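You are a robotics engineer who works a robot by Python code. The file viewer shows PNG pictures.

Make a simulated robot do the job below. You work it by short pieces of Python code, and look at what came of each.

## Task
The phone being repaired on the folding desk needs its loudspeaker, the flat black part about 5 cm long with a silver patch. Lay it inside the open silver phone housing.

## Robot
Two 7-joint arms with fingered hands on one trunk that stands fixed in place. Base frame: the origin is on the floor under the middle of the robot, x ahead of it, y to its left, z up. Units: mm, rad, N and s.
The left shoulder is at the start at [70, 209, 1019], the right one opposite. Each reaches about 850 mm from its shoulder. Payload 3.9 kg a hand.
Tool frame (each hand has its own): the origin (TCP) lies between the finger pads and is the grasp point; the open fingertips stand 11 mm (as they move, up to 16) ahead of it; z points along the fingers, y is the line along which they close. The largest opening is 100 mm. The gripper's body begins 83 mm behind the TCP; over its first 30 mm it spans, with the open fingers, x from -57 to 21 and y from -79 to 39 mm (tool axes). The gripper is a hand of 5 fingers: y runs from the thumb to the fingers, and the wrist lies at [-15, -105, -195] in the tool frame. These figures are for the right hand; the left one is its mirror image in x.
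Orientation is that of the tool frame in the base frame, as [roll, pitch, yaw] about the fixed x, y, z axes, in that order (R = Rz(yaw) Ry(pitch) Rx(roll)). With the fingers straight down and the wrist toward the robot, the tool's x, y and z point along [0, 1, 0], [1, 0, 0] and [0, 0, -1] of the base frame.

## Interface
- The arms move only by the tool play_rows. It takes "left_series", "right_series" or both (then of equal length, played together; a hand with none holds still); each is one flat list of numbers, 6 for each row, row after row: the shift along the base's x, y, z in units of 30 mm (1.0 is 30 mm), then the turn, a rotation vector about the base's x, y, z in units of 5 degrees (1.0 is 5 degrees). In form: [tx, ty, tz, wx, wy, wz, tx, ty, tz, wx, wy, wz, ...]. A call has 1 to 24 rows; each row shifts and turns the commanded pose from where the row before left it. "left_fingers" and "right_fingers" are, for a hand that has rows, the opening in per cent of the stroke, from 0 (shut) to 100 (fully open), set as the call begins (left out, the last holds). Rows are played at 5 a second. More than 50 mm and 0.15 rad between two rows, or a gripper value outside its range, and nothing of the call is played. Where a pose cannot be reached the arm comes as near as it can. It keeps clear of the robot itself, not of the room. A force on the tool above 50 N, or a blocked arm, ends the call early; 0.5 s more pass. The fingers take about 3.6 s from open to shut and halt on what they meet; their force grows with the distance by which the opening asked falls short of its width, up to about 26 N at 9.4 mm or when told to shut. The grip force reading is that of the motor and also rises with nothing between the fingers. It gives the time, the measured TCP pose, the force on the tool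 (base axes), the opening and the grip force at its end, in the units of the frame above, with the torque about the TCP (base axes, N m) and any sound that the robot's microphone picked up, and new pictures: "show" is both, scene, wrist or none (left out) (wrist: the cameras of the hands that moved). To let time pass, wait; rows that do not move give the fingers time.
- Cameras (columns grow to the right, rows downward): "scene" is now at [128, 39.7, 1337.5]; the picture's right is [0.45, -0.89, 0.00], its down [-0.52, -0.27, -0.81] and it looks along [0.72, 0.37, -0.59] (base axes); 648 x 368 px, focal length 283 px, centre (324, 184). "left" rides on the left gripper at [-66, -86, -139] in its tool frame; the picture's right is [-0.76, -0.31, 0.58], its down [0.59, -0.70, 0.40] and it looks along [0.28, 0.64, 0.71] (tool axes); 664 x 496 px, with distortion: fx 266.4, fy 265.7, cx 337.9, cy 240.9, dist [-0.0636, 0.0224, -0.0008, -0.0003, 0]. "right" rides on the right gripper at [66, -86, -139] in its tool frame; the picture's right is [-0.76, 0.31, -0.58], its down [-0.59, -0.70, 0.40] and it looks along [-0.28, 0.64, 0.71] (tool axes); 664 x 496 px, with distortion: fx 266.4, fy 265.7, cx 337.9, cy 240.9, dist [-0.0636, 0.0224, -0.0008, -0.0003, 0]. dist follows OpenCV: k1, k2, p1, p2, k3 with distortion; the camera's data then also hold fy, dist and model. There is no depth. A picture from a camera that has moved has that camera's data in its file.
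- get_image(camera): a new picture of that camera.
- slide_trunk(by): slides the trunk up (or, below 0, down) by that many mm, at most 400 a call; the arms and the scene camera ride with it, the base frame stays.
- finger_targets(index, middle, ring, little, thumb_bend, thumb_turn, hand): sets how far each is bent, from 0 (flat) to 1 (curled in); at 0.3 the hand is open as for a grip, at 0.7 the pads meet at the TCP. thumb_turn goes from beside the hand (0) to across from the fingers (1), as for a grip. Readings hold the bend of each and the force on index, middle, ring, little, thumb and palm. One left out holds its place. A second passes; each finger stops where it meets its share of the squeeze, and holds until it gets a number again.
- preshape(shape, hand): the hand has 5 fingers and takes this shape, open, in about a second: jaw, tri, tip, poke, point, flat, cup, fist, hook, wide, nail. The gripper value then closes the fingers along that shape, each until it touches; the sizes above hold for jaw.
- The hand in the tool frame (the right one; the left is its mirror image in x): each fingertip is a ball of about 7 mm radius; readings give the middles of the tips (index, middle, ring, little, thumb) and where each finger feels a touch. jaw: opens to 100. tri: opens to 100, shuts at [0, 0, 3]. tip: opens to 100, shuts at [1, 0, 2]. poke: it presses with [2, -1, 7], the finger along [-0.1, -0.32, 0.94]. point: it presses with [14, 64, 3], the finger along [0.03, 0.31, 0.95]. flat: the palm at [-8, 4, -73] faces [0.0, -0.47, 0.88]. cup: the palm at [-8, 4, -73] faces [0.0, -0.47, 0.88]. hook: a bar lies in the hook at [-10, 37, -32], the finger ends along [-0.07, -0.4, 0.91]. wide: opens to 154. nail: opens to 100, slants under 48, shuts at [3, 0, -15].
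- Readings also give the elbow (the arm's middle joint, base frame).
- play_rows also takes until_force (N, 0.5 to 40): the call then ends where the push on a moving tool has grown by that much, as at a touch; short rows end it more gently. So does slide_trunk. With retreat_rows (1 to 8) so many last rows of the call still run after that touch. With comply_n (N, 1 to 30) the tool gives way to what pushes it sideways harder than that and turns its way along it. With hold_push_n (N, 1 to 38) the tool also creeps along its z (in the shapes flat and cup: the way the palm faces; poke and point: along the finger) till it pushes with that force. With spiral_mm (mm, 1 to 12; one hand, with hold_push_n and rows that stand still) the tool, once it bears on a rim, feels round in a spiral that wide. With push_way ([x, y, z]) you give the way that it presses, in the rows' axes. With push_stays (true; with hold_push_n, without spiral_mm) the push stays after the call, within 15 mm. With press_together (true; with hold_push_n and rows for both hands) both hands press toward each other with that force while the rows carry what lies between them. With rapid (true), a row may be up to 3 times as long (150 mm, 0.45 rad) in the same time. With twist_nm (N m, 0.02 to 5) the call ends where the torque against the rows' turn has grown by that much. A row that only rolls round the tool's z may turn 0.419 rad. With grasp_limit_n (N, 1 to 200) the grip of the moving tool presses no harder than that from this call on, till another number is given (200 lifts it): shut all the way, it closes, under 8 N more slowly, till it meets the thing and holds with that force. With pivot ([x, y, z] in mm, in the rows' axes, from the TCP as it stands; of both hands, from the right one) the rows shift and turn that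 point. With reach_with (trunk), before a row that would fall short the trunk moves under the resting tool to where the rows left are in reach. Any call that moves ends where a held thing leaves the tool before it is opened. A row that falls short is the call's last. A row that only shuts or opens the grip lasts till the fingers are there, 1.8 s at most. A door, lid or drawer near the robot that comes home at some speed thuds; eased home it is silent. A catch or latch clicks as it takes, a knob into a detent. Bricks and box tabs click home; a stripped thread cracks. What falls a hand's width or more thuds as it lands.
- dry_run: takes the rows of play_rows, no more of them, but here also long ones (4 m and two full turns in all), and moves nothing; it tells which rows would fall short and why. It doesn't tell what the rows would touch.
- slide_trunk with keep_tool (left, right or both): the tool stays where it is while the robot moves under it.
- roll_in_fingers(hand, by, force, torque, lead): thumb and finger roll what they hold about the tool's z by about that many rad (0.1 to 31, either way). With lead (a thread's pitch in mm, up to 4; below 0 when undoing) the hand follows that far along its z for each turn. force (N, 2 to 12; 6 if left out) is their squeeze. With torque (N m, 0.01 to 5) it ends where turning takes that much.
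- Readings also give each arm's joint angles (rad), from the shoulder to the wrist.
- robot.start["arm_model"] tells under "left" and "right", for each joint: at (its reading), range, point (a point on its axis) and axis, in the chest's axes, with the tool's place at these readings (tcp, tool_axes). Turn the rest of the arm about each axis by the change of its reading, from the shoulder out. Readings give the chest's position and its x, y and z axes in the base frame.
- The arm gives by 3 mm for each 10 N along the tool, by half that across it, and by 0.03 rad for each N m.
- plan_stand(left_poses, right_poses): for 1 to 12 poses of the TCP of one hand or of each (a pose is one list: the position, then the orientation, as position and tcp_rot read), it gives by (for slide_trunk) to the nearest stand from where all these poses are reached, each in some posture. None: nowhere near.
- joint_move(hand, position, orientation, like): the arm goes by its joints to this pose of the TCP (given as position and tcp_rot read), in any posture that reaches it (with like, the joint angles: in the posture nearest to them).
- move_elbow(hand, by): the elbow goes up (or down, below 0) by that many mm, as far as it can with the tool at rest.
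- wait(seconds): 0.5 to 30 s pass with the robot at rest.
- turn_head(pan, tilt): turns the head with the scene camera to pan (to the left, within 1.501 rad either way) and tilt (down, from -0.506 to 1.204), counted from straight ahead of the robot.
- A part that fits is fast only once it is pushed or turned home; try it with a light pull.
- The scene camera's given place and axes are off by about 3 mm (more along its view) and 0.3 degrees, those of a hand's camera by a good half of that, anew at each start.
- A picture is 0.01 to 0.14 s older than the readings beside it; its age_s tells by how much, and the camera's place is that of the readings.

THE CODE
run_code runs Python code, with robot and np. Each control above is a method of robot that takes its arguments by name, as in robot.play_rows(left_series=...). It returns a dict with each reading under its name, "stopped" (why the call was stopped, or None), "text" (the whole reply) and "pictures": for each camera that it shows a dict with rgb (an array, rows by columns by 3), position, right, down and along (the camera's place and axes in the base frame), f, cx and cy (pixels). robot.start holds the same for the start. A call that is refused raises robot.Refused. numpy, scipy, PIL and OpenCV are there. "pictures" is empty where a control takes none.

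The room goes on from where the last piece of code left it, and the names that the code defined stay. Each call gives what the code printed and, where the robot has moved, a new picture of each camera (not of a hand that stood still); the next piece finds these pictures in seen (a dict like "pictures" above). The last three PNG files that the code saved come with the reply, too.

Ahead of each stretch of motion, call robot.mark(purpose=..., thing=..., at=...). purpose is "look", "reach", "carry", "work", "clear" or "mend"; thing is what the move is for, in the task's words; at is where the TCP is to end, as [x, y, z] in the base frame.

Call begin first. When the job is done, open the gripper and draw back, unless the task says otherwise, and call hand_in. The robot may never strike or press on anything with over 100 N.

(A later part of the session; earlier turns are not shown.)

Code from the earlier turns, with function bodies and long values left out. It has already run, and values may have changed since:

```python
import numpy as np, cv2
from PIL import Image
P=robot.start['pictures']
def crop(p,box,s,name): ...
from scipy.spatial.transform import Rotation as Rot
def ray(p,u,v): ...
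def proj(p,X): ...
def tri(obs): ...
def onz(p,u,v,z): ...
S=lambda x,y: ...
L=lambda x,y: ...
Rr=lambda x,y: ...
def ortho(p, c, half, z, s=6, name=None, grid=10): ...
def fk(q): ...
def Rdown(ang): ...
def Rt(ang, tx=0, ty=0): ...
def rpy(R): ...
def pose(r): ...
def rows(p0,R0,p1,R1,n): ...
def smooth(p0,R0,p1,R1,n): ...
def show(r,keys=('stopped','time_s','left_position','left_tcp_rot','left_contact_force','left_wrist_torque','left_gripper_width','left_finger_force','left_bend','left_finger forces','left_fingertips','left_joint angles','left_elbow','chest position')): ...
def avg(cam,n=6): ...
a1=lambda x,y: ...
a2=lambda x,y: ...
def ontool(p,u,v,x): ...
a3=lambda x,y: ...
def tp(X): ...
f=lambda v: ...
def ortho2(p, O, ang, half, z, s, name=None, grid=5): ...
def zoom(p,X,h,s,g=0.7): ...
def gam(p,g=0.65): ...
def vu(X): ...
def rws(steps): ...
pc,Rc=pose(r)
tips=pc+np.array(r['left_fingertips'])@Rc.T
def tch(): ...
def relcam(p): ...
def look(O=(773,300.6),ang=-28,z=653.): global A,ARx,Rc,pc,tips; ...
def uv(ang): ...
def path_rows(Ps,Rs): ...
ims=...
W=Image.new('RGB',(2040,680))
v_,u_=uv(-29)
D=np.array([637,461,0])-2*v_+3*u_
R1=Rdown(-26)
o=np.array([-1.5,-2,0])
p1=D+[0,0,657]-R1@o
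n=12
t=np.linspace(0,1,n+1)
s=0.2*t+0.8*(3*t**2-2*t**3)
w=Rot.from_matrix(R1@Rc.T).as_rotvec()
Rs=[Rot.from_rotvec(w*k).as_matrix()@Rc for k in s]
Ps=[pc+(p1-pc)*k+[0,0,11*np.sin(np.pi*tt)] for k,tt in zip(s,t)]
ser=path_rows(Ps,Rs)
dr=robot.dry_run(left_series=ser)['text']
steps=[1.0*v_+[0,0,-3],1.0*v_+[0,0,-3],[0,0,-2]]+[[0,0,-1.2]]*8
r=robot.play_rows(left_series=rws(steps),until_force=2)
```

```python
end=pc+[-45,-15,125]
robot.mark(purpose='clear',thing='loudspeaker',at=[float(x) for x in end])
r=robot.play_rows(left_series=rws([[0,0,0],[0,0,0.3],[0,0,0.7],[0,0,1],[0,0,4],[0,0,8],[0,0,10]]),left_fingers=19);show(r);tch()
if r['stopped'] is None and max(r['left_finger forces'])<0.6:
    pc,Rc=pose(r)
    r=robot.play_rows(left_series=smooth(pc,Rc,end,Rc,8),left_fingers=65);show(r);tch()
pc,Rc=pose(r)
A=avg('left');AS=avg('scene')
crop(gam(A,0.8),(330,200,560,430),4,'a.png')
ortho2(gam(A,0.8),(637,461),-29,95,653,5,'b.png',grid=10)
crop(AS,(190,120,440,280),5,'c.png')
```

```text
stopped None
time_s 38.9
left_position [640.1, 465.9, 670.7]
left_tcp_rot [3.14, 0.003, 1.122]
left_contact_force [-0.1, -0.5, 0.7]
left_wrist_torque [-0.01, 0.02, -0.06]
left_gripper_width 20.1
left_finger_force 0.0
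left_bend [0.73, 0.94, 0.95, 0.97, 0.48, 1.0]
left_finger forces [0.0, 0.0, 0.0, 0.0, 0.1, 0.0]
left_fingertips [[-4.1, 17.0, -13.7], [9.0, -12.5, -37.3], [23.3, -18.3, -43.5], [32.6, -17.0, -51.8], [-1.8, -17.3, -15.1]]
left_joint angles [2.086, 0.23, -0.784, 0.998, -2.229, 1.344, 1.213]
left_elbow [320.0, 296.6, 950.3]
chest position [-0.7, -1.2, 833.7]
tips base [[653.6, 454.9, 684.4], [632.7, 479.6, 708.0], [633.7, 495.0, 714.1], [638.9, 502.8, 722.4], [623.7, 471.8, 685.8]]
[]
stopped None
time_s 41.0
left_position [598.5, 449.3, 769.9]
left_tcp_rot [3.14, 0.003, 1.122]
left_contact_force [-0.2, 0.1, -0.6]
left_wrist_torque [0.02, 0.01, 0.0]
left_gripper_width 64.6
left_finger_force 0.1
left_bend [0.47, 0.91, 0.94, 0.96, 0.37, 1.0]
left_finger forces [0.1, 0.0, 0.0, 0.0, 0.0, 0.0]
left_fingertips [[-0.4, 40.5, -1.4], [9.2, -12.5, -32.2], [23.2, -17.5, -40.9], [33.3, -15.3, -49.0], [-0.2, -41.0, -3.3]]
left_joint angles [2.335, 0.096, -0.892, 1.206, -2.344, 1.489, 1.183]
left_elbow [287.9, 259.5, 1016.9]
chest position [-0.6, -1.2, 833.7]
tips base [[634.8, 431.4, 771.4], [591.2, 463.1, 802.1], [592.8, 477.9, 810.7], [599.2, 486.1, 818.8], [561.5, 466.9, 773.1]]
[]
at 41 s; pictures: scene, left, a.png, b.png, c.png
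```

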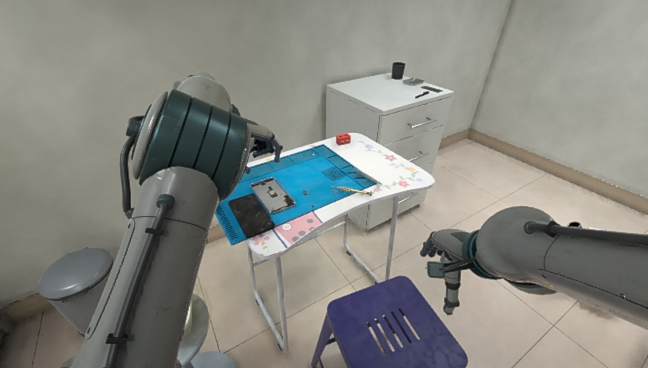

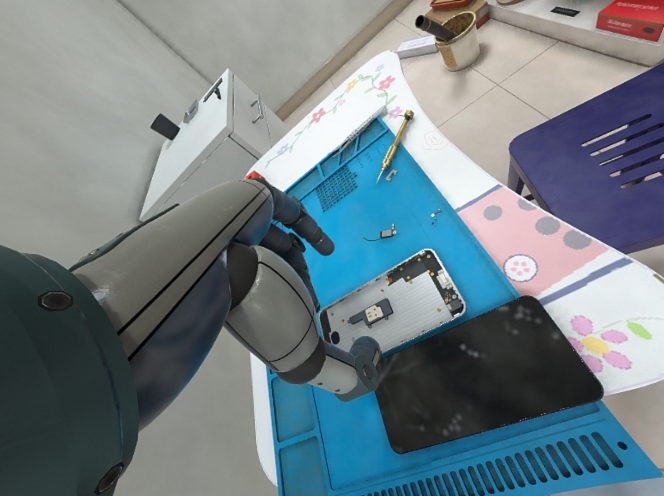

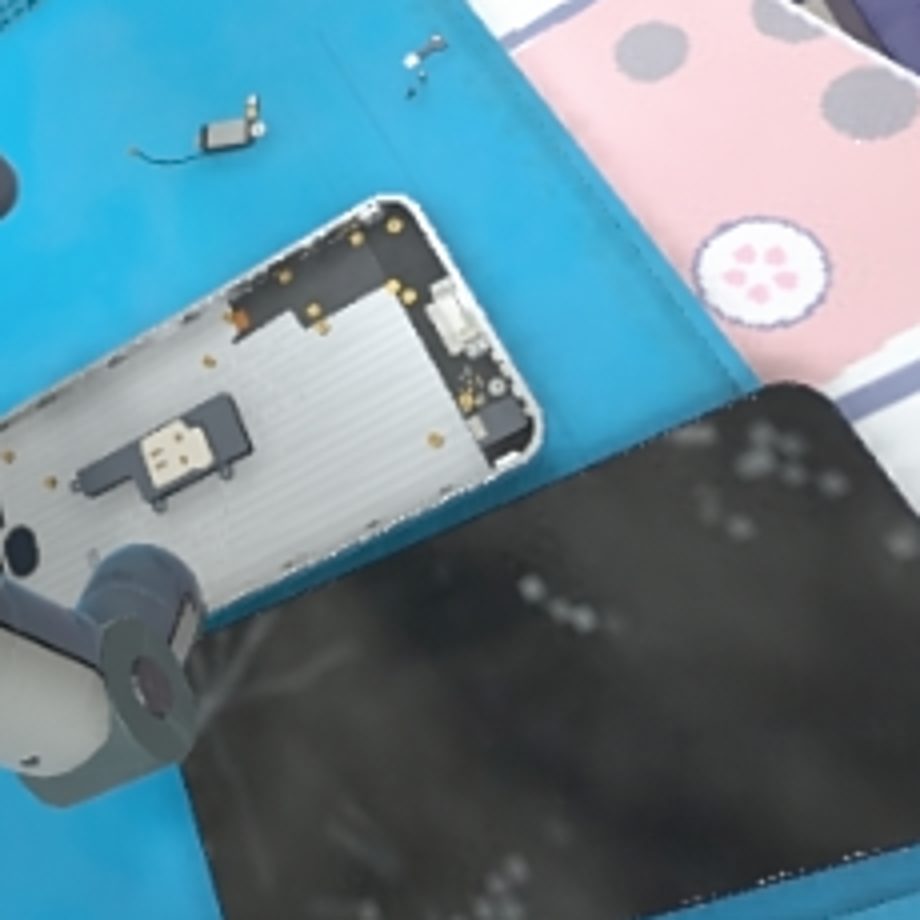

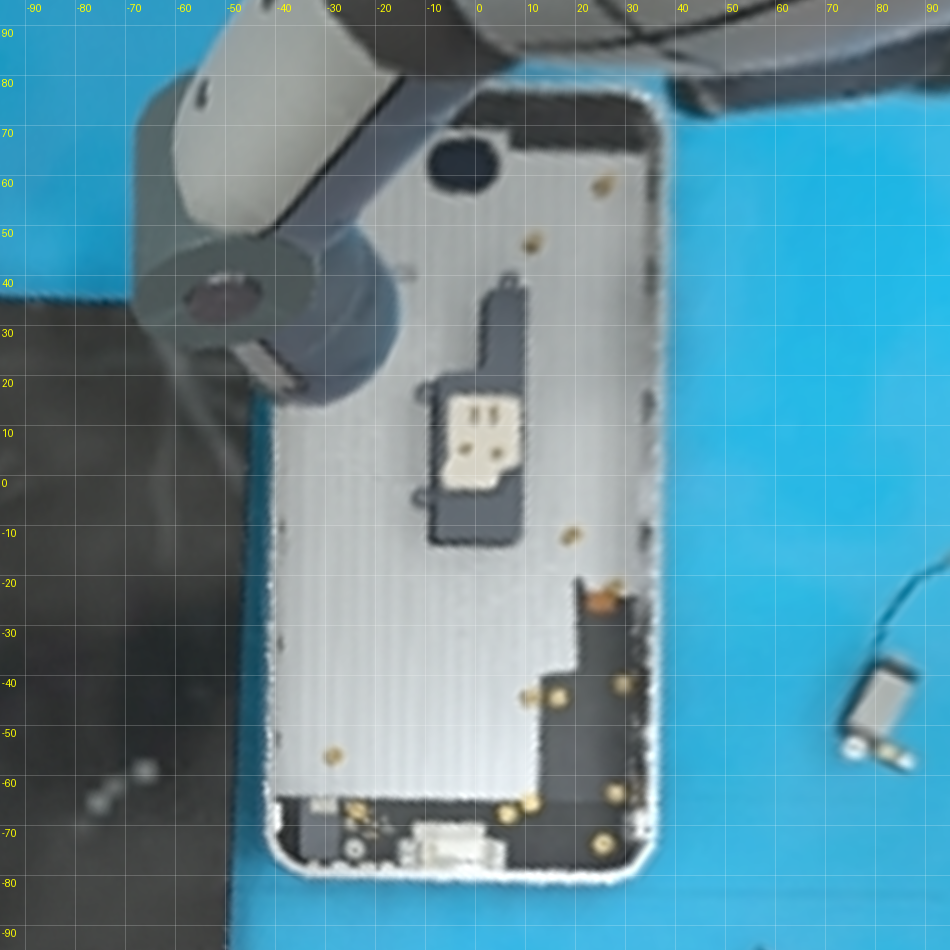

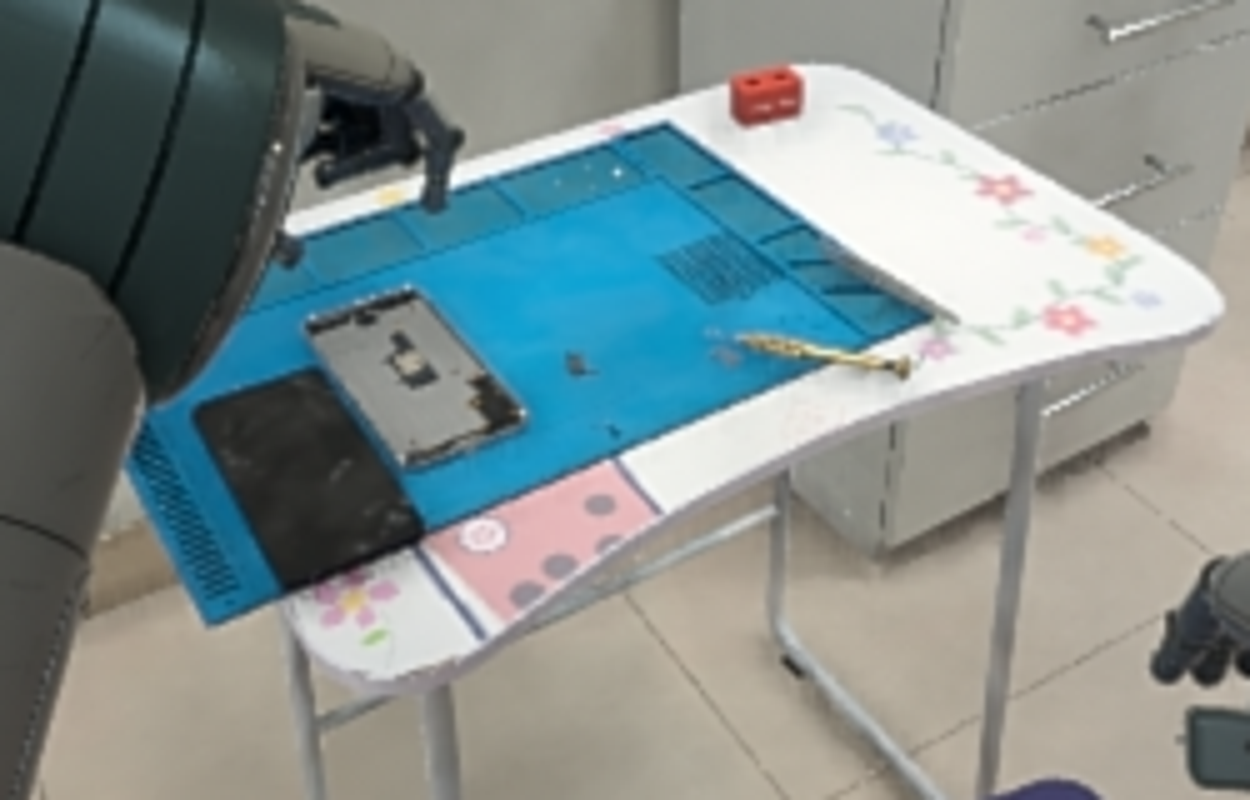

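Request:
hand_in()

```text
Handed in.
```

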